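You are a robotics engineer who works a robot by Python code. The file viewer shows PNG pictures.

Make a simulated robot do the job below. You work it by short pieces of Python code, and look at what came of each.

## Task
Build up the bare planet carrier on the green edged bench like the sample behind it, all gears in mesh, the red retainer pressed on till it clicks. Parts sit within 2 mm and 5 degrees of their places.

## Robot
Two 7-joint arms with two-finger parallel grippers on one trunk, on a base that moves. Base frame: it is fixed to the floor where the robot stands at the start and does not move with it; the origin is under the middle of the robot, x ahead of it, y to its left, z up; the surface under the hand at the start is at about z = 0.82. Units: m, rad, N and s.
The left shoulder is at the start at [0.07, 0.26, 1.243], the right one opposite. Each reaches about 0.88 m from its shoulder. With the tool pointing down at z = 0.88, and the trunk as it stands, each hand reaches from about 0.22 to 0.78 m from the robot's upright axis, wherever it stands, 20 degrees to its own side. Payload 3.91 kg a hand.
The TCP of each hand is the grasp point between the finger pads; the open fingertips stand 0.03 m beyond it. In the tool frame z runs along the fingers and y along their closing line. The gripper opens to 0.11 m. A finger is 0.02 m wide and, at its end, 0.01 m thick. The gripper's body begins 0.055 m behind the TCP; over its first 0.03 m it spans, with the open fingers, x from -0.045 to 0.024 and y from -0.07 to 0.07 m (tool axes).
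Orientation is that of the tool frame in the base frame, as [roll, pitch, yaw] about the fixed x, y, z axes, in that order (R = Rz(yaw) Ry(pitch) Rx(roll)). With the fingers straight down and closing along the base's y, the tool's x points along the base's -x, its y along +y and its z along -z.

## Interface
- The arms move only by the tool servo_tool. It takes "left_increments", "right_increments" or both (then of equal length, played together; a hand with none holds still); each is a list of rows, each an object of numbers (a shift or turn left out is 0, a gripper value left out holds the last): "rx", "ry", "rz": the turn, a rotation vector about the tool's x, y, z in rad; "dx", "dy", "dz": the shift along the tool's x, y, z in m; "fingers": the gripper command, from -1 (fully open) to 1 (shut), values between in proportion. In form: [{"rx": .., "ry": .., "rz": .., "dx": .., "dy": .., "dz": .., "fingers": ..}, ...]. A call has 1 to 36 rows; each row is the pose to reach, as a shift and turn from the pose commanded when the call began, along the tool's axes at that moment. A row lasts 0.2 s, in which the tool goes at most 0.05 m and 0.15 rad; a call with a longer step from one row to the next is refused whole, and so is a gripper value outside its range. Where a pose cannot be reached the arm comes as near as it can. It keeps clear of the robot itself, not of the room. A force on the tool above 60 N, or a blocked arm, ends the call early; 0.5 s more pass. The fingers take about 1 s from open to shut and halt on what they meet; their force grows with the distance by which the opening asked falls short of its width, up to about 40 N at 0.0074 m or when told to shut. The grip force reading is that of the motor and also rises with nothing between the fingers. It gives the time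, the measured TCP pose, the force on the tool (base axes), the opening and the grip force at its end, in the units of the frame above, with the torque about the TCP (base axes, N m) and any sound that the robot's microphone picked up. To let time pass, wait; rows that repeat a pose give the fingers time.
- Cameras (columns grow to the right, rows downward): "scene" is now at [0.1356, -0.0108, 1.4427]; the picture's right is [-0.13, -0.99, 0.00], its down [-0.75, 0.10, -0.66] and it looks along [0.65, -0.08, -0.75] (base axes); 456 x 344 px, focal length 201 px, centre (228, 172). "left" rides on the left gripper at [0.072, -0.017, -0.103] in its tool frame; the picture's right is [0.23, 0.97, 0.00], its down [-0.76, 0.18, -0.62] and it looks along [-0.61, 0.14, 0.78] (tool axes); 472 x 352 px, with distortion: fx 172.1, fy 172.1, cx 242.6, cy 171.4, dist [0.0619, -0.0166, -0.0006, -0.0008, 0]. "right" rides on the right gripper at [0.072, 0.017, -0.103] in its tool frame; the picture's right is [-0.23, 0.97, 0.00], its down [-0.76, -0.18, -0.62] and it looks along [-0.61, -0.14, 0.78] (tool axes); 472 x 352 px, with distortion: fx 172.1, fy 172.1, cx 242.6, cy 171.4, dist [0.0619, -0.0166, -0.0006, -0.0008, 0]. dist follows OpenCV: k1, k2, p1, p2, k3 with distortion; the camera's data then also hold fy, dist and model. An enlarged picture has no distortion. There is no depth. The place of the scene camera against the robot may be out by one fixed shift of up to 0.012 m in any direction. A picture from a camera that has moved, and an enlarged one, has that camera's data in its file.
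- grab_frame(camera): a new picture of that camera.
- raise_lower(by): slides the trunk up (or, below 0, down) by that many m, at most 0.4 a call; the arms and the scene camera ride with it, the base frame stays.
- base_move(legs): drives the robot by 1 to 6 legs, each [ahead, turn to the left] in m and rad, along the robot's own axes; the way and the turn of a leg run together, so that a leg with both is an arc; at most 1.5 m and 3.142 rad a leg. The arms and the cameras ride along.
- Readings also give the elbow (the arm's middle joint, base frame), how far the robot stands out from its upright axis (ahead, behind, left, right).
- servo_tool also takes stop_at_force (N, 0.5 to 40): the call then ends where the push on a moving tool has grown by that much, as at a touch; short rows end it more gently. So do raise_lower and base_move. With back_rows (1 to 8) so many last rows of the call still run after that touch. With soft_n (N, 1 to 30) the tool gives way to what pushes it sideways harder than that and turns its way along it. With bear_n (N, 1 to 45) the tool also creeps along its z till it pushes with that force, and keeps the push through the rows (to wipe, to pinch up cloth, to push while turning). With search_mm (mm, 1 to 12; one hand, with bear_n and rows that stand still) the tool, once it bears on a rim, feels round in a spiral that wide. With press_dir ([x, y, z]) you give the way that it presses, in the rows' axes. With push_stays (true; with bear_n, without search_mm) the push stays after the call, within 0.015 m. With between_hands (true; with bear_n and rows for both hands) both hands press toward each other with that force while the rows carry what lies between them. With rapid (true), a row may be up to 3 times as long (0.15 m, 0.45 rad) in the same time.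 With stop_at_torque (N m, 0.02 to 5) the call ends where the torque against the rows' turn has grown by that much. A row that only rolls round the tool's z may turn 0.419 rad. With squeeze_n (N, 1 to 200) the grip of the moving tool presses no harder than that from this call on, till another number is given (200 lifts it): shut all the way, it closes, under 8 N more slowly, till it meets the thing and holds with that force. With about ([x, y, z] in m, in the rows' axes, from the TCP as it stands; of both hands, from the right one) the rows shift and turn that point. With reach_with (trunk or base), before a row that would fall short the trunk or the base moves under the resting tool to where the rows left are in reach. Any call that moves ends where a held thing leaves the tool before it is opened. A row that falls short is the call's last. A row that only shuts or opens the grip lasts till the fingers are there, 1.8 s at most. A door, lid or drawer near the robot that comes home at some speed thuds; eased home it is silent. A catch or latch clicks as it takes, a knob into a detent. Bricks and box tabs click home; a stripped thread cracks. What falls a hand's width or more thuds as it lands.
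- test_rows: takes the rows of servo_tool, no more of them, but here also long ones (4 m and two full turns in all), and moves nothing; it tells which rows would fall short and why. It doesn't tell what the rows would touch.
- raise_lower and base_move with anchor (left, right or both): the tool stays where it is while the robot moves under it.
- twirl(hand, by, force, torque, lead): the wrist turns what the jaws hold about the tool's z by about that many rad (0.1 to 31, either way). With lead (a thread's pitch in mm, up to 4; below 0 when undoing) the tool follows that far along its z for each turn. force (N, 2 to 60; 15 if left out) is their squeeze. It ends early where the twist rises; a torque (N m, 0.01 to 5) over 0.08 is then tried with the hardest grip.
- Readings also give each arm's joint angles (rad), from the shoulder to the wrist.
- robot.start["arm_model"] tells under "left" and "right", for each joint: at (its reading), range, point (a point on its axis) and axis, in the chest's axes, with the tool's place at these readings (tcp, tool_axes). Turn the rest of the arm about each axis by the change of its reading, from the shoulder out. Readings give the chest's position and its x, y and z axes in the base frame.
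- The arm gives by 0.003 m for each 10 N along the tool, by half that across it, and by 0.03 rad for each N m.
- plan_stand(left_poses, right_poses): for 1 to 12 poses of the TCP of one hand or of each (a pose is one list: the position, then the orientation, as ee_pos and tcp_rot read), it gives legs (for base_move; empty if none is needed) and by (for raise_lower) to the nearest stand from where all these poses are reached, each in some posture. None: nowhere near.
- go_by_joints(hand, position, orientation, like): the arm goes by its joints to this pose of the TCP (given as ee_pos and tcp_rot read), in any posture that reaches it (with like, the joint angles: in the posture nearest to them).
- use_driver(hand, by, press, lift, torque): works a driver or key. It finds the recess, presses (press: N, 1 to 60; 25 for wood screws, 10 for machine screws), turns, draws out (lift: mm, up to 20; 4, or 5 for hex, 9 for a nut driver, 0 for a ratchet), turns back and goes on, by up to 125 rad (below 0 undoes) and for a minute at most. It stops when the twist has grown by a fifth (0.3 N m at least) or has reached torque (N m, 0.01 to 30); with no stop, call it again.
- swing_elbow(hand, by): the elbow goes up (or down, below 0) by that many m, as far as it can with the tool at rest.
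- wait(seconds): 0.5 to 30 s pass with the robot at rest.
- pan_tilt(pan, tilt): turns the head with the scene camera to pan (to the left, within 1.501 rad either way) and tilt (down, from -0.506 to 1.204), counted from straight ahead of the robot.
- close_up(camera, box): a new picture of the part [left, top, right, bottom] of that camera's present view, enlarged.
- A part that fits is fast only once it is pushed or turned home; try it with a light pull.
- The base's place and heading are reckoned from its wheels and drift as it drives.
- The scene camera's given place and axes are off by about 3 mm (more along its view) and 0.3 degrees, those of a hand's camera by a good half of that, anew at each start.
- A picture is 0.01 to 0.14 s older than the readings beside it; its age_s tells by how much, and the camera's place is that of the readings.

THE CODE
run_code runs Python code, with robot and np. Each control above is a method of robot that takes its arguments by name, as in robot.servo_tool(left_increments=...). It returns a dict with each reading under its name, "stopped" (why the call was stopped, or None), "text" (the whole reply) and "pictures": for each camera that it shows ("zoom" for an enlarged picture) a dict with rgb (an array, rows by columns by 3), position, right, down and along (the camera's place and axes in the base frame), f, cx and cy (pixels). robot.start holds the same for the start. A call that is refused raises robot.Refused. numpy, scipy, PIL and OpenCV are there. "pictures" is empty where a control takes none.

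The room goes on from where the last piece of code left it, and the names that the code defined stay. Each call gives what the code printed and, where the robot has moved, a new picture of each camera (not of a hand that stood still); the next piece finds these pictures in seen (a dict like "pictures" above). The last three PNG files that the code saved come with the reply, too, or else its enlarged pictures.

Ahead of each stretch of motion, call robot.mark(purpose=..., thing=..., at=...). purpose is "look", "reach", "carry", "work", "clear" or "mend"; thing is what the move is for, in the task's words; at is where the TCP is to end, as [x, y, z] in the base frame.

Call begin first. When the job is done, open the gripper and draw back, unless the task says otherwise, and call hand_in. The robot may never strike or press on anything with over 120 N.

Request:
begin()

```text
The code runs in /workdir/runs/start0.
time_s: 0.0
left_ee_pos: [0.4249, 0.4336, 1.0836]
left_tcp_rot: [-3.141, 0.001, 3.141]
left_contact_force: [0.2, -0.4, -0.8]
left_moment: [0.01, 0.0, 0.01]
left_grip_width: 0.1098
left_grasp_force: 0.1
left_joint angles: [-0.625, 2.197, 0.56, 2.082, -1.178, 0.351, 2.512]
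left_elbow: [0.2308, 0.5591, 1.4177]
right_ee_pos: [0.4117, -0.3299, 1.1114]
right_tcp_rot: [3.141, 0.0, 3.141]
right_contact_force: [-0.1, 0.2, 0.8]
right_moment: [-0.02, 0.01, 0.0]
right_grip_width: 0.1098
right_grasp_force: 0.1
right_joint angles: [-0.539, 2.501, 0.506, 2.264, -0.866, 0.414, 2.909]
right_elbow: [0.2536, -0.4724, 1.4981]
trunk travel left (down, up): [-0.753, 0.187]
robot x, y, heading: [0.0002, -0.0004, -0.001]
stands out: [0.478, 0.284, 0.641, 0.553]
chest position: [0.0001, -0.0011, 1.2446]
chest axes: [[1.0, 0.0, -0.0001], [0.0, 1.0, -0.0001], [0.0001, 0.0001, 1.0]]
head pan, tilt: [-0.127, 0.85]
at 0 s; pictures: scene, right, left
```

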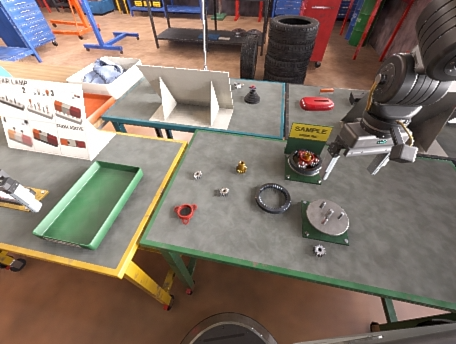

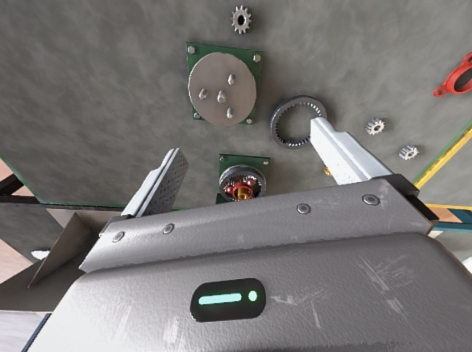

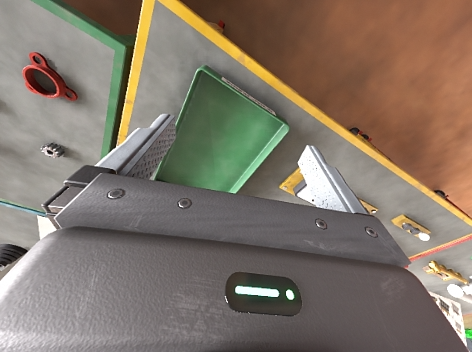

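```python
from PIL import Image
import cv2
print(robot.start.keys())
for k,v in robot.start['pictures'].items():
    print(k,{a:b for a,b in v.items() if a!='rgb'})
print(robot.start['arm_model'])
def cu(cam,box,name):
    r=robot.close_up(camera=cam,box=box)
    p=r['pictures']['zoom']
    Image.fromarray(p['rgb']).save(name)
    print(name,p['rgb'].shape,{a:b for a,b in p.items() if a!='rgb'})
    return p
z1=cu('scene',[270,115,345,190],'a.png')
z2=cu('scene',[290,190,365,265],'b.png')
z3=cu('scene',[165,145,300,235],'c.png')
```

```text
dict_keys(['stopped', 'text', 'time_s', 'left_ee_pos', 'left_tcp_rot', 'left_contact_force', 'left_moment', 'left_grip_width', 'left_grasp_force', 'left_joint angles', 'left_elbow', 'right_ee_pos', 'right_tcp_rot', 'right_contact_force', 'right_moment', 'right_grip_width', 'right_grasp_force', 'right_joint angles', 'right_elbow', 'trunk travel left (down, up)', 'robot x, y, heading', 'stands out', 'chest position', 'chest axes', 'head pan, tilt', 'pictures', 'arm_model'])
scene {'position': array([ 0.1356, -0.0108,  1.4427]), 'right': array([-1.270e-01, -9.919e-01,  1.000e-04]), 'down': array([-0.7453,  0.0953, -0.6599]), 'along': array([ 0.6546, -0.0838, -0.7513]), 'f': 201.2, 'cx': 228.0, 'cy': 172.0, 'age_s': 0.019}
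right {'position': array([ 0.3393, -0.3116,  1.2122]), 'right': array([ 0.2279,  0.9737, -0.    ]), 'down': array([ 0.7612, -0.1781,  0.6236]), 'along': array([ 0.6072, -0.1422, -0.7818]), 'f': 172.1, 'cx': 242.6, 'cy': 171.4, 'fy': 172.1, 'dist': array([ 0.0619, -0.0166, -0.0006, -0.0008,  0.    ]), 'model': 'radial', 'age_s': 0.026}
left {'position': array([0.3522, 0.4171, 1.1865]), 'right': array([-2.284e-01,  9.736e-01,  4.000e-04]), 'down': array([0.762 , 0.1785, 0.6225]), 'along': array([ 0.606 ,  0.1424, -0.7826]), 'f': 172.1, 'cx': 242.6, 'cy': 171.4, 'fy': 172.1, 'dist': array([ 0.0619, -0.0166, -0.0006, -0.0008,  0.    ]), 'model': 'radial', 'age_s': 0.035}
{'left': {'at': [-0.62413, 2.19685, 0.56008, 2.08235, -1.17757, 0.35011, 2.51118], 'range': [[-1.15192, 2.96706], [-0.40143, 2.56563], [-2.56563, 2.56563], [0.03491, 2.51327], [-1.46608, 1.46608], [-2.00713, 2.00713], [-3.00197, 3.00197]], 'point': [[0.0698, 0.1877, 0.0001], [0.0698, 0.2601, 0.0001], [0.1087, 0.3521, 0.0541], [0.2285, 0.5571, 0.1755], [0.4031, 0.4192, 0.1027], [0.4246, 0.4349, 0.0299], [0.4247, 0.4349, -0.0251]], 'axis': [[0.0, -1.0, -0.0001], [0.8116, 0.0, -0.5842], [-0.3423, -0.8103, -0.4756], [0.0301, 0.4964, -0.8675], [-0.7582, -0.5542, -0.3434], [-0.59, 0.8074, -0.0001], [-0.0004, -0.0001, 1.0]], 'slides': [False, False, False, False, False, False, False], 'tcp': [0.4247, 0.4349, -0.1601], 'tool_axes': [[-1.0, -0.0007, -0.0004], [-0.0007, 1.0, 0.0001], [0.0004, 0.0001, -1.0]]}, 'right': {'at': [-0.53861, 2.50141, 0.50649, 2.26352, -0.86568, 0.41399, 2.90894], 'range': [[-1.15192, 2.96706], [-0.40143, 2.56563], [-2.56563, 2.56563], [0.03491, 2.51327], [-1.46608, 1.46608], [-2.00713, 2.00713], [-3.00197, 3.00197]], 'point': [[0.0698, -0.1879, 0.0001], [0.0698, -0.2602, 0.0001], [0.1165, -0.328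, 0.0782], [0.2533, -0.4742, 0.2544], [0.3806, -0.3228, 0.1292], [0.411, -0.33, 0.0582], [0.411, -0.3299, 0.0032]], 'axis': [[0.0, -1.0, -0.0001], [-0.8585, 0.0, 0.5128], [0.4113, -0.5974, 0.6884], [-0.1485, 0.7012, 0.6973], [0.8908, -0.2113, 0.4023], [0.2308, 0.973, 0.0002], [0.0001, 0.0001, -1.0]], 'slides': [False, False, False, False, False, False, False], 'tcp': [0.411, -0.3299, -0.1318], 'tool_axes': [[-1.0, 0.0002, -0.0001], [0.0002, 1.0, 0.0001], [0.0001, 0.0001, -1.0]]}}
a.png (344, 456, 3) {'position': array([ 0.1356, -0.0108,  1.4427]), 'right': array([-1.270e-01, -9.919e-01,  1.000e-04]), 'down': array([-0.7453,  0.0953, -0.6599]), 'along': array([ 0.6546, -0.0838, -0.7513]), 'f': 923.0, 'cx': -136.6, 'cy': 261.4, 'age_s': 0.019}
b.png (344, 456, 3) {'position': array([ 0.1356, -0.0108,  1.4427]), 'right': array([-1.270e-01, -9.919e-01,  1.000e-04]), 'down': array([-0.7453,  0.0953, -0.6599]), 'along': array([ 0.6546, -0.0838, -0.7513]), 'f': 923.0, 'cx': -228.4, 'cy': -82.6, 'age_s': 0.019}
c.png (344, 456, 3) {'position': array([ 0.1356, -0.0108,  1.4427]), 'right': array([-1.270e-01, -9.919e-01,  1.000e-04]), 'down': array([-0.7453,  0.0953, -0.6599]), 'along': array([ 0.6546, -0.0838, -0.7513]), 'f': 679.8, 'cx': 212.8, 'cy': 111.2, 'age_s': 0.019}
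at 0 s; pictures: a.png, b.png, c.png
```

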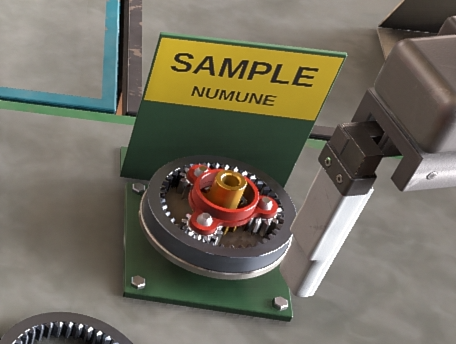

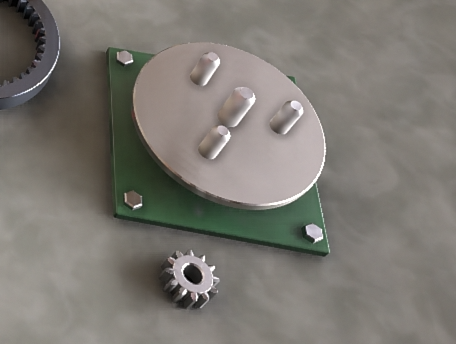

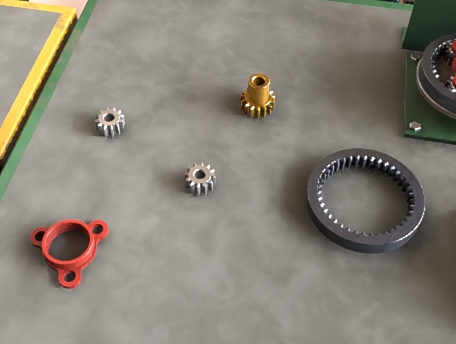

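```python
def cuc(cam,c,name=None,zoom=6,up=2):
    W,H=(456,344) if cam=='scene' else (472,352)
    w,h=W/zoom,H/zoom
    box=[c[0]-w/2,c[1]-h/2,c[0]+w/2,c[1]+h/2]
    box=[int(round(b)) for b in box]
    r=robot.close_up(camera=cam,box=box)
    p=r['pictures']['zoom']
    if name:
        im=Image.fromarray(p['rgb']); im=im.resize((im.width*up,im.height*up),Image.BICUBIC); im.save(name)
    return p
S_sample=cuc('scene',(305,162),'a.png')
R_sample=cuc('right',(243,183),'b.png')
R_car=cuc('right',(222,88),'c.png',zoom=4)
print({a:b for a,b in R_sample.items() if a!='rgb'})
```

```text
{'position': array([ 0.3393, -0.3116,  1.2122]), 'right': array([ 0.2279,  0.9737, -0.    ]), 'down': array([ 0.7612, -0.1781,  0.6236]), 'along': array([ 0.6072, -0.1422, -0.7818]), 'f': 1042.9, 'cx': 233.5, 'cy': 105.4, 'age_s': 0.026}
at 0 s; pictures: a.png, b.png, c.png
```

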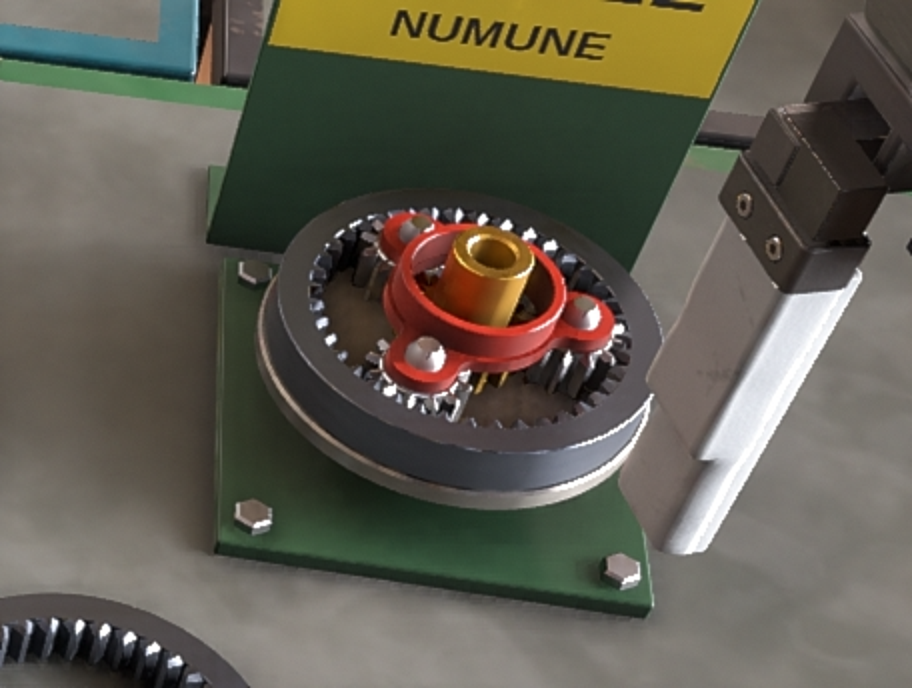

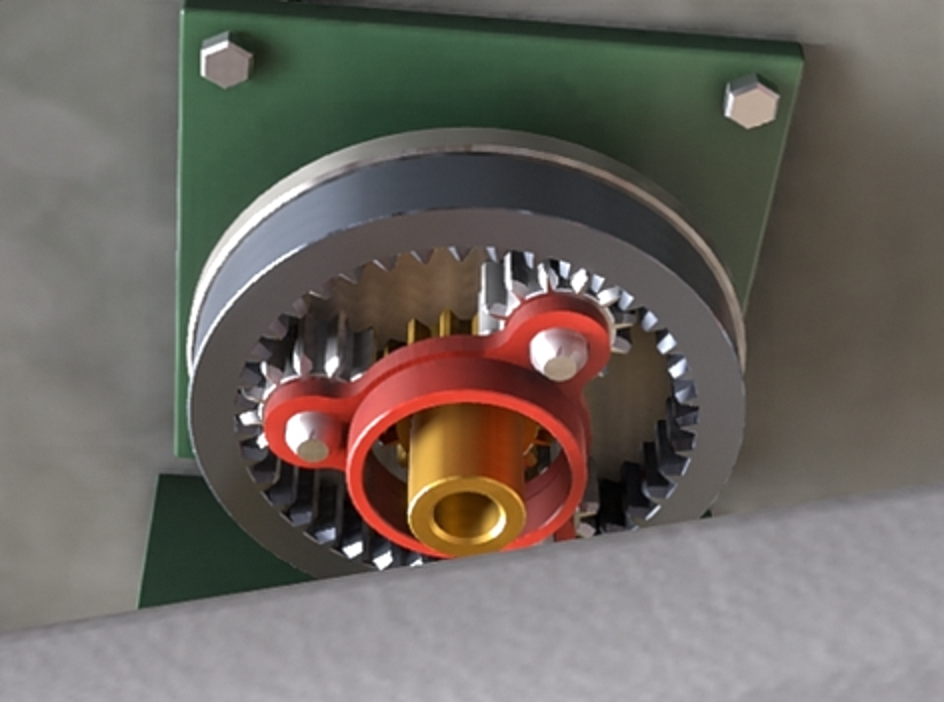

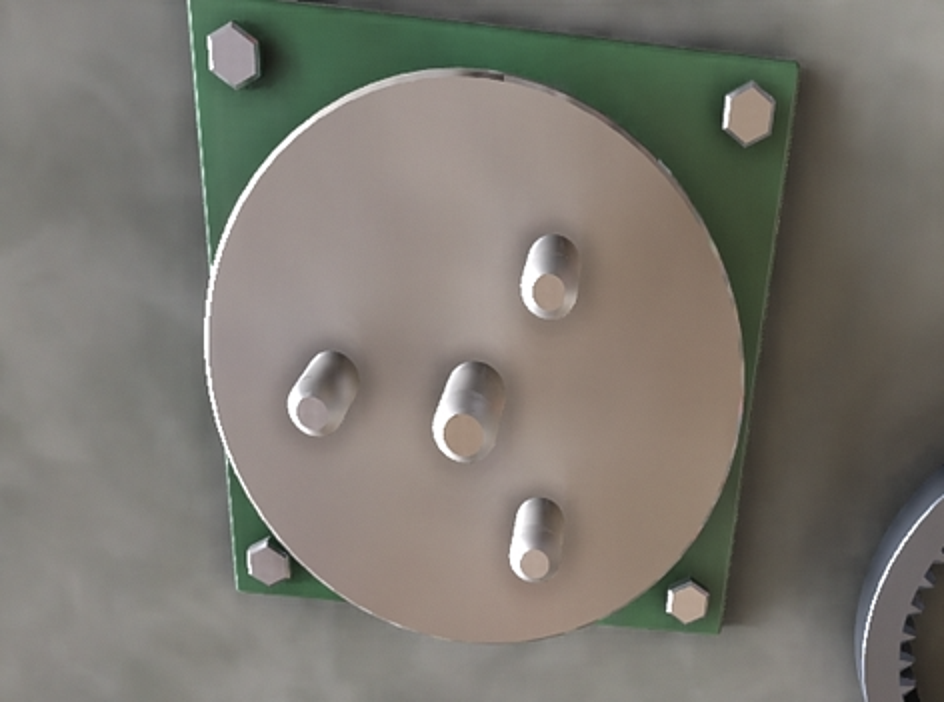

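```python
R_p1=cuc('right',(241,29),'a.png')
R_ring=cuc('right',(298,122),'b.png',zoom=5)
R_p23=cuc('right',(392,140),'c.png',zoom=6)
```

```text
at 0 s; pictures: a.png, b.png, c.png
```

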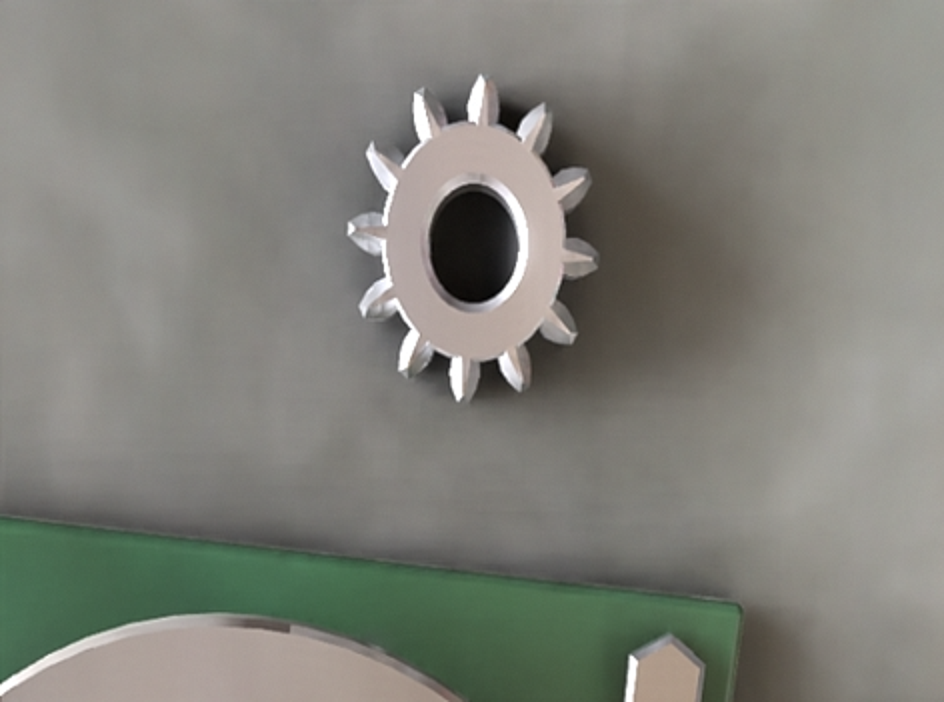

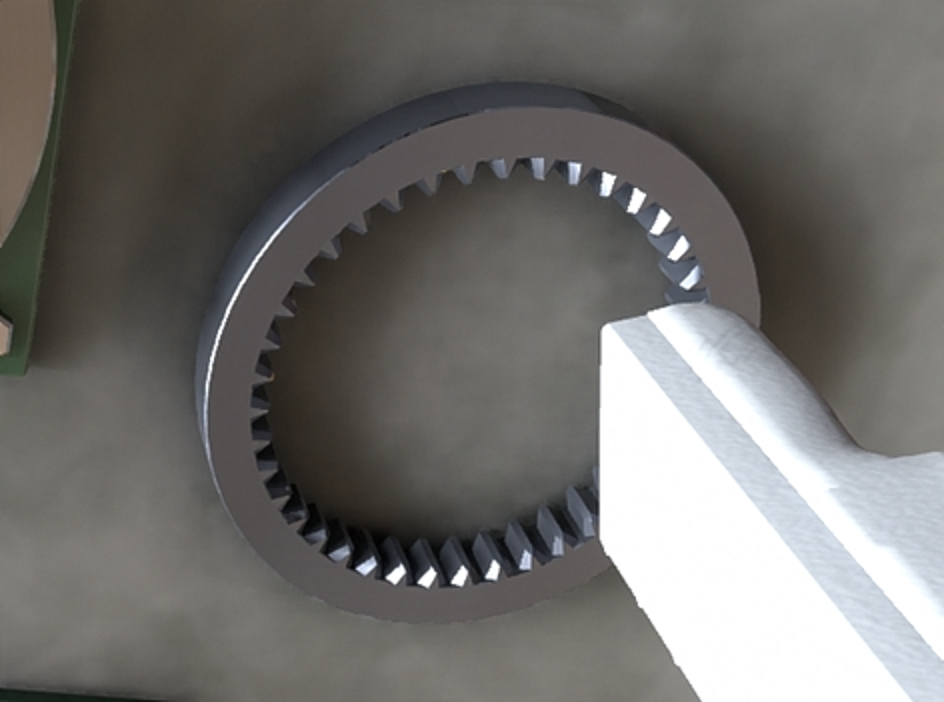

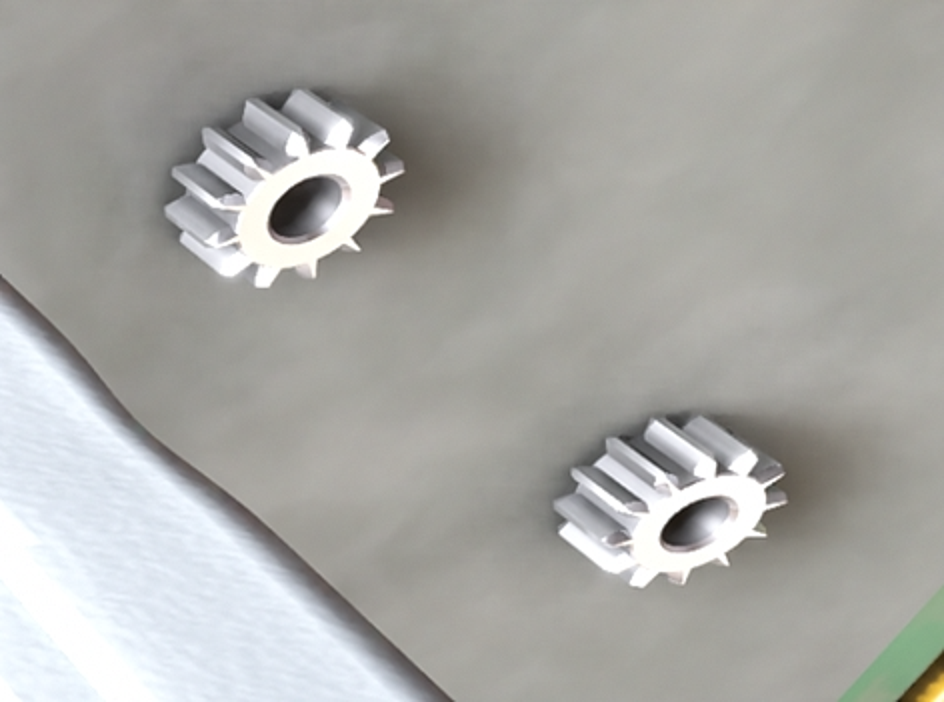

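```python
S_sun=cuc('scene',(235,178),'a.png')
S_ret=cuc('scene',(190,205),'b.png')
L_ret=cuc('left',(48,78),'c.png',zoom=5)
```

```text
at 0 s; pictures: a.png, b.png, c.png
```

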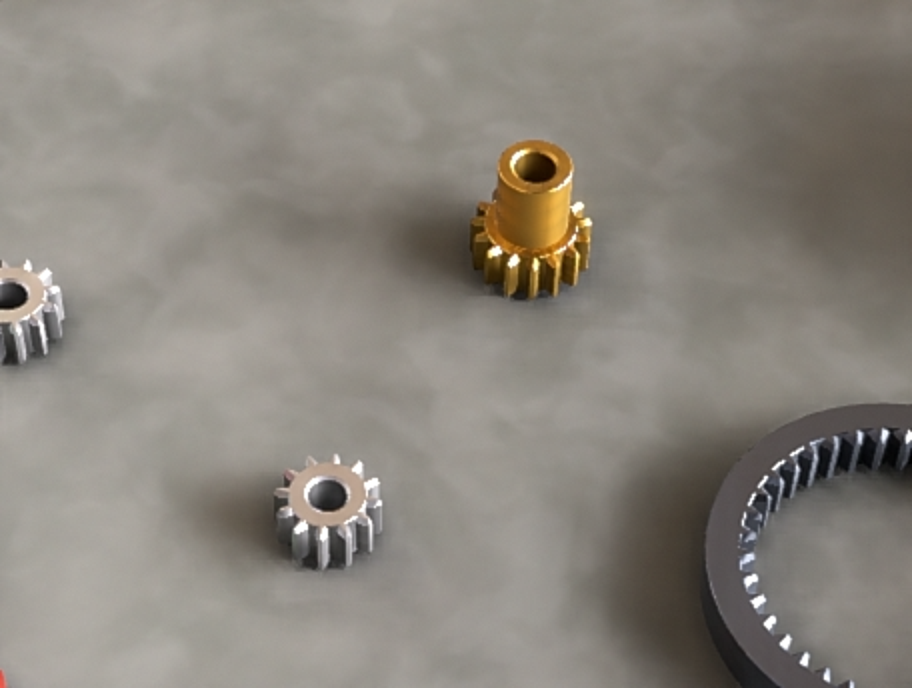

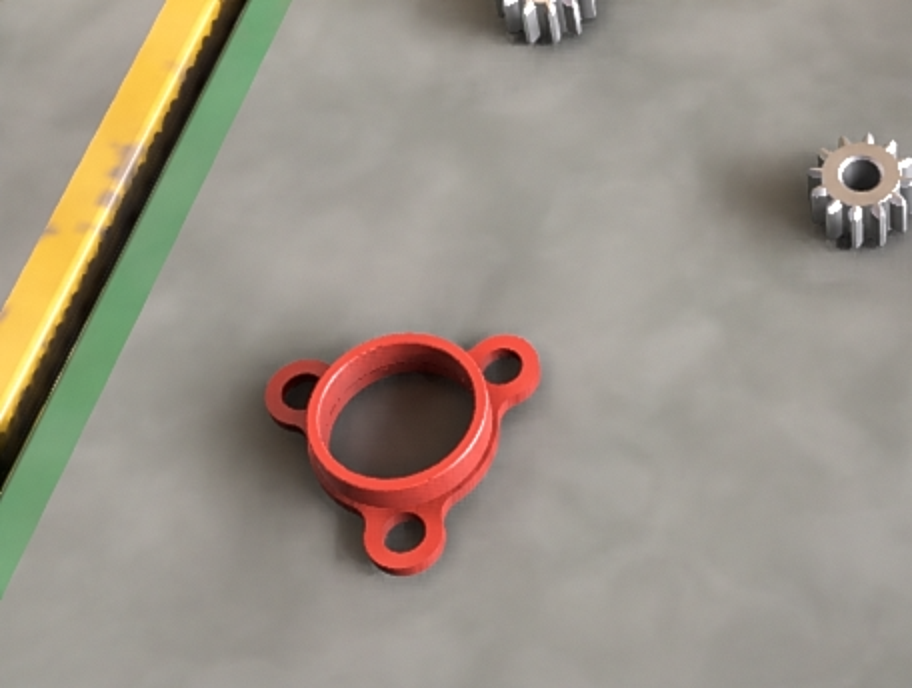

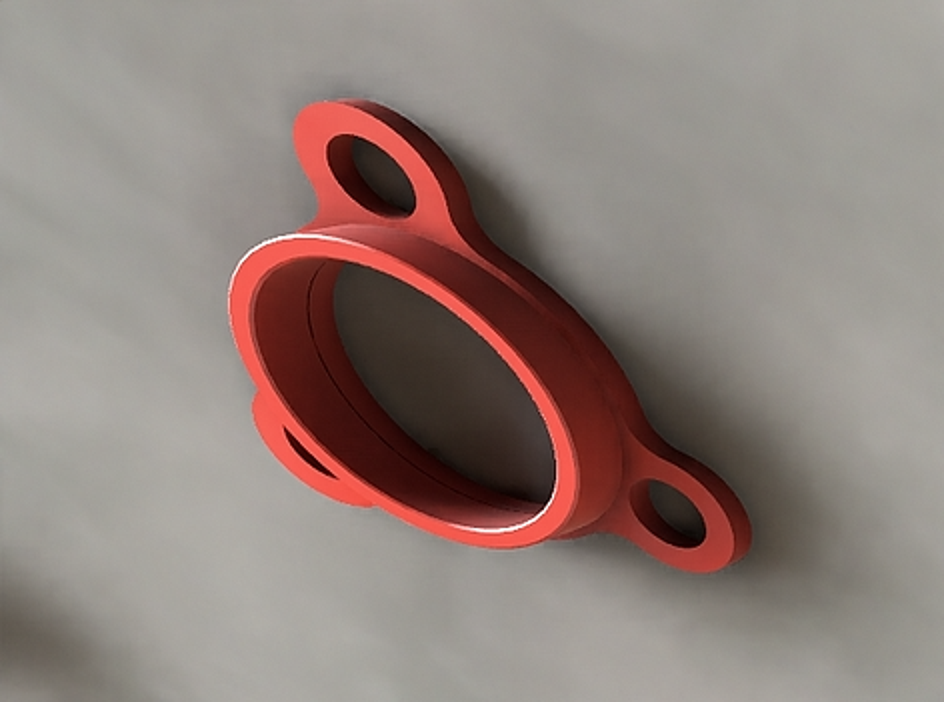

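```python
from scipy.spatial.transform import Rotation as Rot
from scipy.optimize import least_squares
np.set_printoptions(precision=4,suppress=True,linewidth=150)
def axes(p):
    M=np.array([p['right'],p['down'],p['along']],float).T
    U,_,Vt=np.linalg.svd(M); return U@Vt
def ray(p,uv,up=2):
    # uv in upscaled picture, pixel-centre index convention
    u=(uv[0]+0.5)/up; v=(uv[1]+0.5)/up
    d=axes(p)@np.array([(u-p['cx'])/p['f'],(v-p['cy'])/p['f'],1.0])
    return np.array(p['position'],float),d/np.linalg.norm(d)
def onz(p,uv,z,up=2):
    o,d=ray(p,uv,up); return o+d*(z-o[2])/d[2]
def proj(p,X):
    c=(np.asarray(X)-p['position'])@axes(p)
    return np.stack([c[...,0]/c[...,2]*p['f']+p['cx']-0.5,c[...,1]/c[...,2]*p['f']+p['cy']-0.5],-1)
def tri(obs,up=2):
    A=np.zeros((3,3));b=np.zeros(3);rs=[]
    for p,uv in obs:
        o,d=ray(p,uv,up);P=np.eye(3)-np.outer(d,d);A+=P;b+=P@o;rs.append((o,P))
    X=np.linalg.solve(A,b)
    return X,[np.linalg.norm(P@(X-o)).round(4) for o,P in rs]
def rect(p,c,z,half=0.07,n=900):
    # top view: picture up = +x, picture left = +y
    s=2*half/n
    j,i=np.meshgrid(np.arange(n),np.arange(n))
    X=np.stack([c[0]-(i-(n-1)/2)*s,c[1]-(j-(n-1)/2)*s,np.full(i.shape,z)],-1)
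    uv=proj(p,X).astype(np.float32)
    return cv2.remap(p['rgb'],uv[...,0],uv[...,1],cv2.INTER_CUBIC)
S_car=cuc('scene',(327,220),'a.png')
S_p1=cuc('scene',(319,245),'b.png')
S_ring=cuc('scene',(273,198),'c.png')
```

```text
at 0 s; pictures: a.png, b.png, c.png
```

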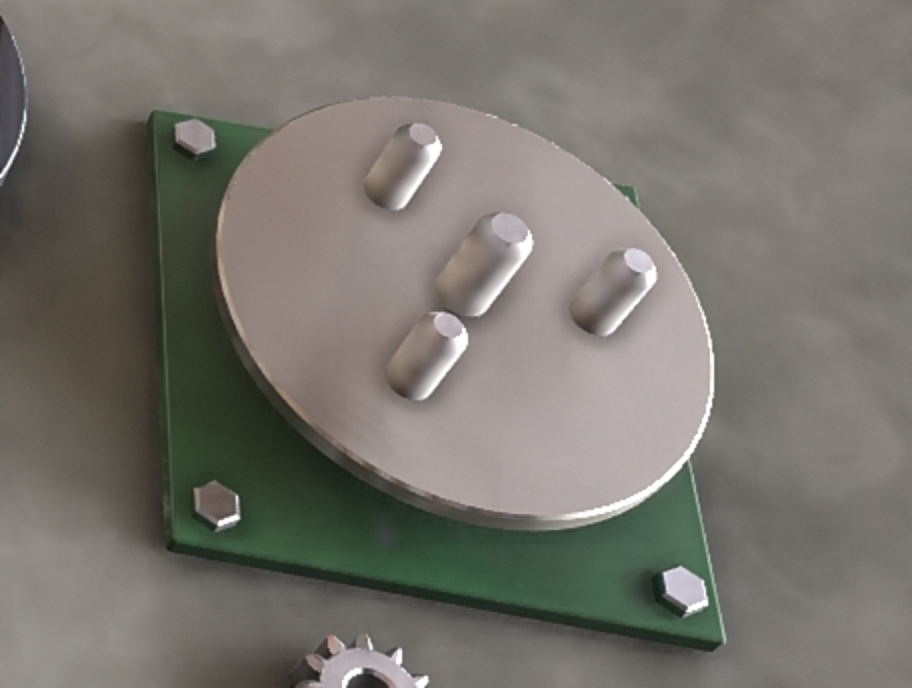

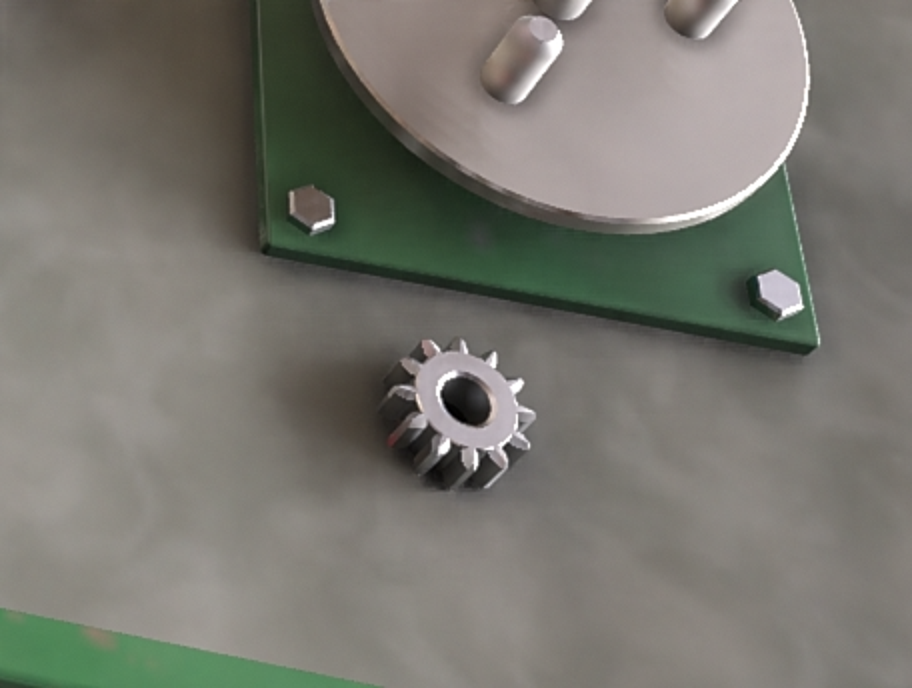

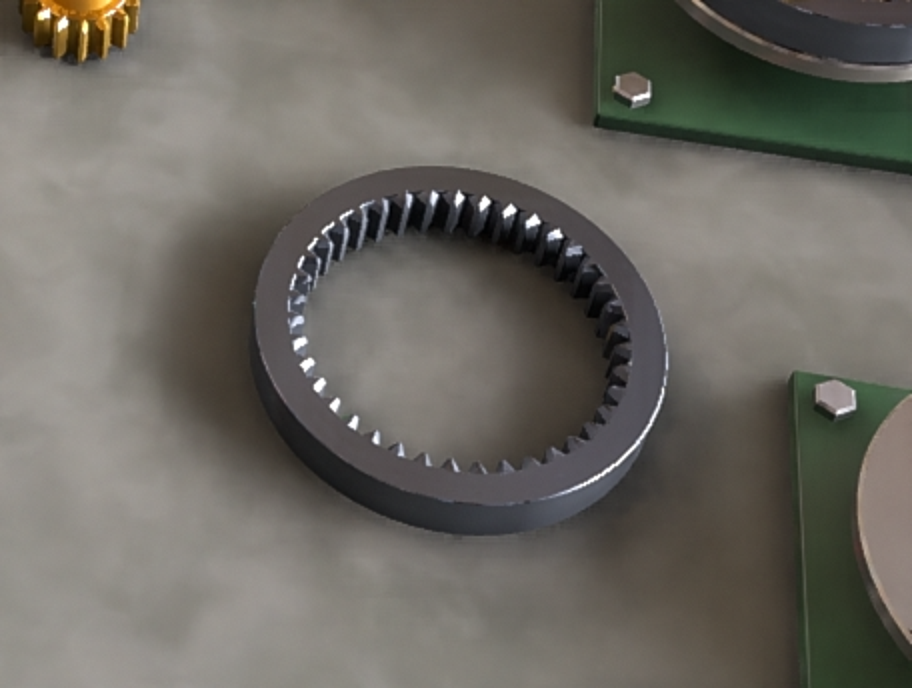

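```python
corr={'cpin':[(S_car,(508,228)),(R_car,(464,436))],
'A':[(S_car,(447,324)),(R_car,(548,292))],
'B':[(S_car,(422,134)),(R_car,(535,564))],
'C':[(S_car,(637,261)),(R_car,(312,413))],
'b1':[(S_car,(217,502)),(R_car,(749,114))],
'b2':[(S_car,(685,589)),(R_car,(233,55))],
'b3':[(S_car,(194,134)),(R_car,(687,602))],
'p1':[(S_p1,(466,399)),(R_p1,(474,242))],
'p2':[(S_sun,(327,494)),(R_p23,(309,208))],
'p3':[(S_sun,(10,294)),(R_p23,(699,523))],
'ssun':[(S_sample,(492,251)),(R_sample,(467,516))],
'sA':[(S_sample,(426,349)),(R_sample,(560,364))],
'sC':[(S_sample,(585,307)),(R_sample,(310,446))],
'sb1':[(S_sample,(253,513)),(R_sample,(751,103))],
'sb2':[(S_sample,(622,568)),(R_sample,(226,62))],
'ret_top':[(S_ret,(398,411)),(L_ret,(403,390))],
'ret_e1':[(S_ret,(404,532)),(L_ret,(371,175))],
}
for k,v in corr.items(): print(k,*tri(v))
R_sun=cuc('right',(330,172),'a.png')
R_ret=cuc('right',(432,75),'b.png')
L_p3=cuc('left',(52,150),'c.png')
```

```text
cpin [ 0.4189 -0.3706  0.893 ] [np.float64(0.0028), np.float64(0.0028)]
A [ 0.3966 -0.3454  0.8877] [np.float64(0.0026), np.float64(0.0026)]
B [ 0.4513 -0.3633  0.8899] [np.float64(0.0027), np.float64(0.0027)]
C [ 0.4082 -0.4034  0.8867] [np.float64(0.0028), np.float64(0.0028)]
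b1 [ 0.3817 -0.2959  0.8281] [np.float64(0.0027), np.float64(0.0027)]
b2 [ 0.3437 -0.4098  0.8253] [np.float64(0.0032), np.float64(0.0032)]
b3 [ 0.4931 -0.3333  0.8307] [np.float64(0.0022), np.float64(0.0022)]
p1 [ 0.3254 -0.3126  0.8321] [np.float64(0.0028), np.float64(0.0028)]
p2 [ 0.5782 -0.0527  0.8339] [np.float64(0.0018), np.float64(0.0018)]
p3 [0.6737 0.0436 0.8341] [np.float64(0.0015), np.float64(0.0015)]
ssun [ 0.65   -0.3843  0.9122] [np.float64(0.0011), np.float64(0.0011)]
sA [ 0.6294 -0.3598  0.8925] [np.float64(0.0019), np.float64(0.0019)]
sC [ 0.6377 -0.4158  0.8958] [np.float64(0.0017), np.float64(0.0017)]
sb1 [ 0.6167 -0.3118  0.8326] [np.float64(0.0017), np.float64(0.0017)]
sb2 [ 0.5767 -0.4218  0.8359] [np.float64(0.0022), np.float64(0.0022)]
ret_top [0.5069 0.0895 0.8377] [np.float64(0.0004), np.float64(0.0004)]
ret_e1 [0.4743 0.0891 0.8268] [np.float64(0.0007), np.float64(0.0007)]
at 0 s; pictures: a.png, b.png, c.png
```

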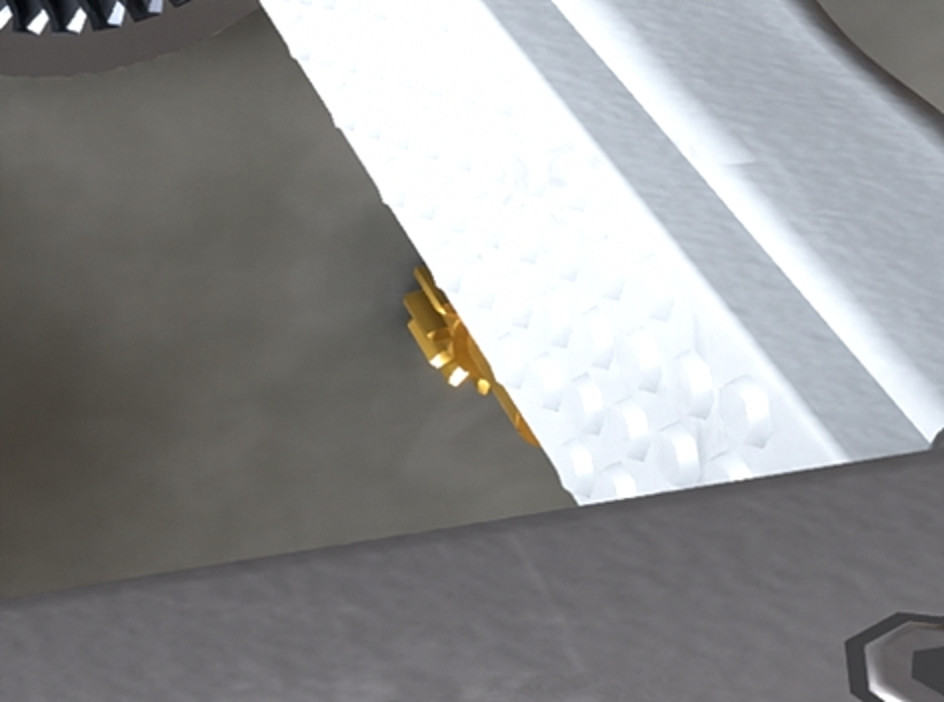

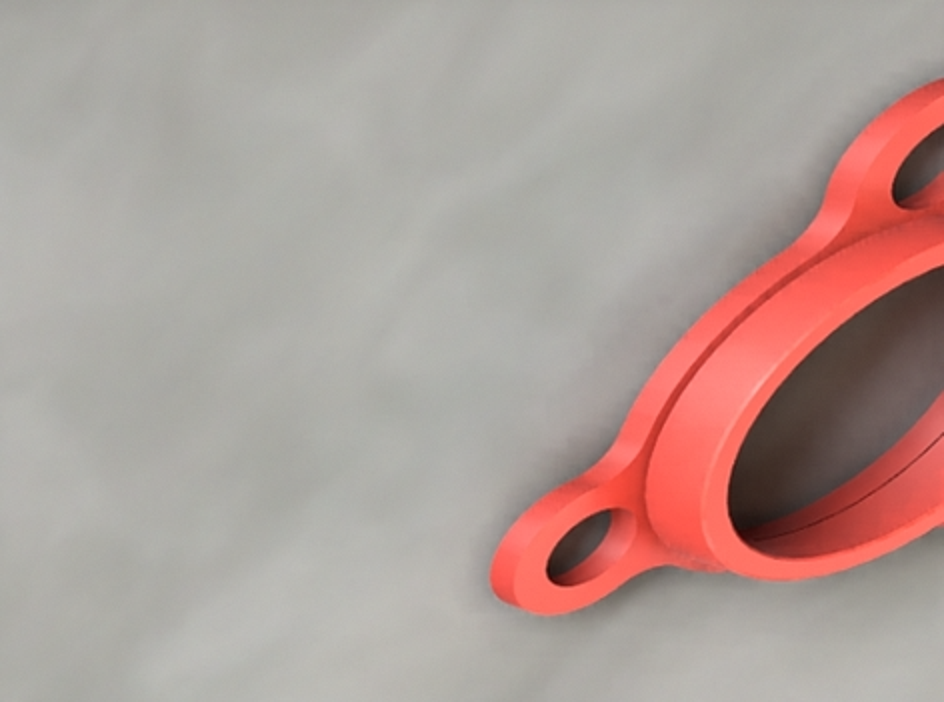

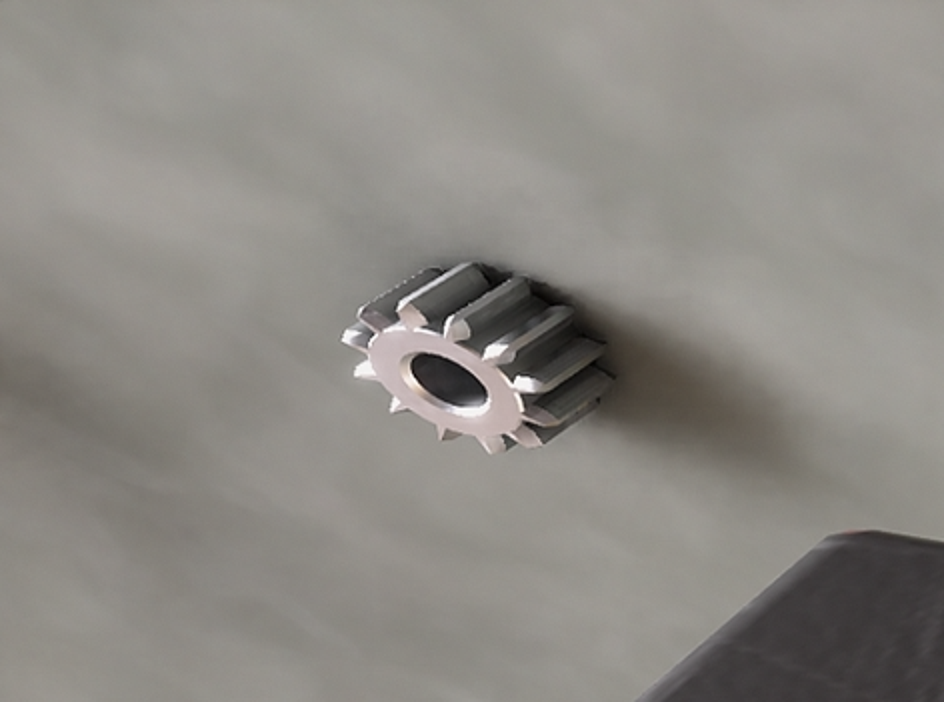

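```python
corr['p3'].append((L_p3,(446,382)))
corr['ret_e1'].append((R_ret,(591,547)))
camof={}
for n,v in list(globals().items()):
    if isinstance(v,dict) and 'rgb' in v and n[:2] in('S_','R_','L_'): v['cam']=n[0]
def adj(p,dp,dr):
    q=dict(p); M=Rot.from_rotvec(dr).as_matrix()@axes(p)
    q['position']=np.array(p['position'])+dp; q['right'],q['down'],q['along']=M.T; return q
keys=list(corr)
def unpack(x):
    return {c:(x[6*i:6*i+3],x[6*i+3:6*i+6]) for i,c in enumerate('SRL')},dict(zip(keys,x[18:].reshape(-1,3)))
def res(x):
    C,P=unpack(x);r=[]
    for k in keys:
        for p,uv in corr[k]:
            q=adj(p,*C[p['cam']]); s=3 if k=='ret_top' else 0.7
            r+=list((proj(q,P[k])-((np.array(uv)+.5)/2-.5))/s)
    r+=list(C['S'][0]/0.007)+list(C['S'][1]/0.005)
    for c in 'RL': r+=list(C[c][0]/0.0017)+list(C[c][1]/0.003)
    for grp in (['A','B','C','sA','sC'],['b1','b2','b3','sb1','sb2'],['p1','p2','p3']):
        zs=np.array([P[k][2] for k in grp]); r+=list((zs-zs.mean())/0.0002)
    return np.array(r)
x0=np.r_[np.zeros(18),np.array([tri(corr[k])[0] for k in keys]).ravel()]
s=least_squares(res,x0,x_scale=0.001)
C0,P0=unpack(s.x);print(s.cost,C0)
for k in keys: print(k,P0[k])
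for k in 'ABC': d=P0[k]-P0['cpin'];print(k,np.hypot(*d[:2]),np.degrees(np.arctan2(d[1],d[0])))
```

```text
4269.320594420835 {'S': (array([-0.0062, -0.0093,  0.0486]), array([0.0407, 0.0375, 0.0339])), 'R': (array([-0.019 ,  0.006 ,  0.0248]), array([0.0296, 0.0187, 0.0695])), 'L': (array([ 0.0194, -0.0054, -0.0277]), array([ 0.029 , -0.0276, -0.0382]))}
cpin [ 0.3991 -0.3475  0.9195]
A [ 0.3753 -0.3235  0.9163]
B [ 0.4304 -0.3382  0.9163]
C [ 0.3891 -0.3789  0.9162]
b1 [ 0.3572 -0.2738  0.8559]
b2 [ 0.3251 -0.3875  0.8556]
b3 [ 0.4693 -0.3046  0.8559]
p1 [ 0.3018 -0.2944  0.8607]
p2 [ 0.5389 -0.0182  0.8615]
p3 [0.6353 0.0902 0.8599]
ssun [ 0.6236 -0.347   0.9373]
sA [ 0.6044 -0.3243  0.9164]
sC [ 0.6168 -0.3794  0.9165]
sb1 [ 0.5898 -0.2761  0.856 ]
sb2 [ 0.5572 -0.3878  0.8559]
ret_top [0.5046 0.1251 0.8431]
ret_e1 [0.4827 0.1176 0.8249]
A 0.03372358700592016 134.7765134087518
B 0.03262230249406343 16.447427454681264
C 0.03300836462747418 -107.66906032584122
at 0 s; pictures: none, as the robot has not moved
```

```python
corr['ret_e1'].pop()
corr['ret_e2']=[(S_ret,(503,366)),(R_ret,(591,547))]
corr['ret_e3']=[(S_ret,(303,391)),(L_ret,(668,513))]
keys=list(corr)
x0=np.r_[np.zeros(18),np.array([tri(corr[k])[0] for k in keys]).ravel()]
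s=least_squares(res,x0,x_scale=0.001)
C0,P0=unpack(s.x);print(s.cost,C0)
for k in keys: print(k,P0[k])
for k in 'ABC': d=P0[k]-P0['cpin'];print(k,np.hypot(*d[:2]),np.degrees(np.arctan2(d[1],d[0])))
print(res(s.x).round(1))
```

```text
6.482467337396167 {'S': (array([ 0.0039, -0.001 , -0.0055]), array([-0.0013, -0.003 ,  0.0011])), 'R': (array([-0.0013, -0.0001,  0.0005]), array([-0.0004,  0.001 ,  0.0007])), 'L': (array([ 0.0011,  0.0002, -0.0001]), array([ 0.0003, -0.0006,  0.0016]))}
cpin [ 0.4195 -0.3694  0.8943]
A [ 0.3971 -0.3442  0.8893]
B [ 0.4525 -0.3629  0.8893]
C [ 0.4085 -0.4015  0.8893]
b1 [ 0.3821 -0.2949  0.8313]
b2 [ 0.3443 -0.4068  0.8313]
b3 [ 0.4938 -0.3327  0.8313]
p1 [ 0.3261 -0.3113  0.8369]
p2 [ 0.5766 -0.0538  0.8369]
p3 [0.6713 0.0419 0.8369]
ssun [ 0.656  -0.386   0.9068]
sA [ 0.6332 -0.3605  0.8893]
sC [ 0.6446 -0.4185  0.8893]
sb1 [ 0.6183 -0.3117  0.8313]
sb2 [ 0.5808 -0.4233  0.8313]
ret_top [0.5102 0.0878 0.8355]
ret_e1 [0.4776 0.0874 0.8247]
ret_e2 [0.5294 0.059  0.8239]
ret_e3 [0.5278 0.1175 0.8245]
A 0.03370867973280356 131.6959710935943
B 0.03360822996279379 11.25332082174034
C 0.0339232616765278 -108.91983172984769
[-0.3 -0.4 -0.3 -0.3  0.1  0.6  0.1  0.4 -0.7 -0.2 -0.6 -0.2  0.  -0.3 -0.  -0.2 -0.2  0.2 -0.1  0.1 -0.5 -0.5 -0.5 -0.4  0.4  0.5  0.4  0.5  0.5
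  0.3  0.3  0.2  0.4 -0.2  0.2  0.  -0.2  0.1 -0.2  0.   0.  -0.1 -0.   0.5  0.   0.3  0.6 -1.2  0.3 -0.7  0.  -0.6  0.  -0.4  0.4  0.7  0.3  0.5
 -0.2  0.4 -0.1  0.2 -0.   0.2 -0.   0.1 -0.   0.4 -0.1  0.2 -0.  -0.2 -0.  -0.1  0.  -0.2  0.  -0.1  0.6 -0.1 -0.8 -0.3 -0.6  0.2 -0.8 -0.1  0.3
 -0.1  0.3  0.2  0.6  0.1 -0.1  0.1 -0.2  0.5  0.1  0.1 -0.  -0.1 -0.   0.1 -0.  -0.  -0.1  0.1 -0.  -0.1  0.2]
at 0 s; pictures: none, as the robot has not moved
```

```python
def A_(p): return adj(p,*C0[p['cam']])
def circ_on(im,c,half,cc,r,col=(0,255,0)):
    n=im.shape[0];s=2*half/n
    j=(n-1)/2-(cc[1]-c[1])/s;i=(n-1)/2-(cc[0]-c[0])/s
    cv2.circle(im,(int(j*16),int(i*16)),int(r/s*16),col,1,cv2.LINE_AA,4)
def ring3(c,r,z,n=120):
    t=np.linspace(0,2*np.pi,n);return np.stack([c[0]+r*np.cos(t),c[1]+r*np.sin(t),np.full(n,z)],-1)
def overlay(p,curves,name,up=2,cols=None):
    im=cv2.resize(p['rgb'],None,fx=up,fy=up,interpolation=cv2.INTER_CUBIC)
    pal=[(0,255,0),(255,0,255),(0,255,255),(255,255,0),(0,0,255),(255,128,0)]
    for i,cv in enumerate(curves):
        uv=(proj(p,cv)+.5)*up-.5
        cv2.polylines(im,[np.round(uv*16).astype(np.int32)],False,pal[i%6] if cols is None else cols,1,cv2.LINE_AA,4)
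    if name: Image.fromarray(im).save(name)
    return im
def fitc(P):
    P=np.array(P)[:,:2];A=np.c_[2*P,np.ones(len(P))];b=(P**2).sum(1);s=np.linalg.lstsq(A,b,rcond=None)[0]
    r=np.sqrt(s[2]+s[0]**2+s[1]**2);return s[:2],r,np.std(np.linalg.norm(P-s[:2],axis=1)-r)
# disc top
for z in (0.855,0.86,0.865):
    print(z,'disc',fitc([onz(A_(R_car),u,z) for u in [(208,330),(470,76),(742,390),(490,641),(285,150),(660,168)]]),
      fitc([onz(A_(S_car),u,z) for u in [(221,240),(390,98),(711,370),(540,517),(330,440),(620,190)]]))
for z in (0.834,0.837,0.84):
    print(z,'ring',fitc([onz(A_(R_ring),u,z) for u in [(207,400),(530,107),(760,300),(420,622),(285,225),(300,591)]]),
      fitc([onz(A_(S_ring),u,z) for u in [(255,310),(430,166),(666,360),(490,502),(610,471)]]))
print('planet tips',fitc([onz(A_(R_p1),u,0.835) for u in [(482,75),(547,102),(590,172),(599,262),(576,341),(526,392),(461,403),(402,375),(360,313),(347,228),(369,143),(418,88)]]))
print('planet bore',fitc([onz(A_(R_p1),u,0.836) for u in [(430,243),(475,184),(519,243),(474,302)]]))
print('planet root',fitc([onz(A_(R_p1),u,0.837) for u in [(384,243),(478,123),(565,243),(472,360)]]))
for z in (0.86,0.865,0.87):print('sun top',z,fitc([onz(A_(S_sun),u,z) for u in [(498,166),(536,140),(574,167),(537,194)]]))
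c=P0['cpin']
overlay(A_(S_car),[ring3(c,0.065,0.86),ring3(c,0.007,0.86)]+[ring3(P0[k],0.0055,0.86) for k in 'ABC'],'a.png')
c=P0['ssun']
overlay(A_(R_sample),[ring3(c,0.065,0.86),ring3(c,0.061,0.877),ring3(c,0.012,0.9068),ring3(c,0.025,0.893),ring3(P0['sA'],0.011,0.882)],'b.png')
overlay(A_(S_sample),[ring3(c,0.065,0.86),ring3(c,0.061,0.877),ring3(c,0.012,0.9068),ring3(c,0.025,0.893),ring3(P0['sA'],0.011,0.882)],'c.png')
```

```text
0.855 disc (array([ 0.4206, -0.3701]), np.float64(0.0639848383064441), np.float64(0.00021220477402363145)) (array([ 0.4217, -0.3731]), np.float64(0.06393336826734868), np.float64(0.0004469359388184564))
0.86 disc (array([ 0.4195, -0.3693]), np.float64(0.06309034217157598), np.float64(0.00020923819076439884)) (array([ 0.4193, -0.37  ]), np.float64(0.06338434453041762), np.float64(0.0004430979048473062))
0.865 disc (array([ 0.4183, -0.3685]), np.float64(0.06219584603671102), np.float64(0.00020627160750517256)) (array([ 0.4168, -0.3669]), np.float64(0.06283532079349008), np.float64(0.00043925987087620525))
0.834 ring (array([ 0.5309, -0.2253]), np.float64(0.062072563817952384), np.float64(0.00026011382926082225)) (array([ 0.5309, -0.2272]), np.float64(0.06183769205932941), np.float64(0.00041124081002881014))
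0.837 ring (array([ 0.5294, -0.2259]), np.float64(0.06158078120554609), np.float64(0.00025805302412230675)) (array([ 0.5289, -0.2261]), np.float64(0.06153016727692648), np.float64(0.0004091956699790104))
0.84 ring (array([ 0.5279, -0.2266]), np.float64(0.0610889985931429), np.float64(0.00025599221898379754)) (array([ 0.527, -0.225]), np.float64(0.061222642494529765), np.float64(0.00040715052992919433))
planet tips (array([ 0.3263, -0.3114]), np.float64(0.017148007620860755), np.float64(0.000109666135571476))
planet bore (array([ 0.3262, -0.3113]), np.float64(0.006028033251300977), np.float64(3.6028185426641545e-05))
planet root (array([ 0.3264, -0.3113]), np.float64(0.012152915071404655), np.float64(5.314138950225597e-07))
sun top 0.86 (array([ 0.6857, -0.137 ]), np.float64(0.012680777523004227), np.float64(7.738598330880614e-05))
sun top 0.865 (array([ 0.6809, -0.1359]), np.float64(0.012570938919855305), np.float64(7.671567990728931e-05))
sun top 0.87 (array([ 0.6762, -0.1349]), np.float64(0.012461100316776125), np.float64(7.604537650576715e-05))
at 0 s; pictures: a.png, b.png, c.png
```

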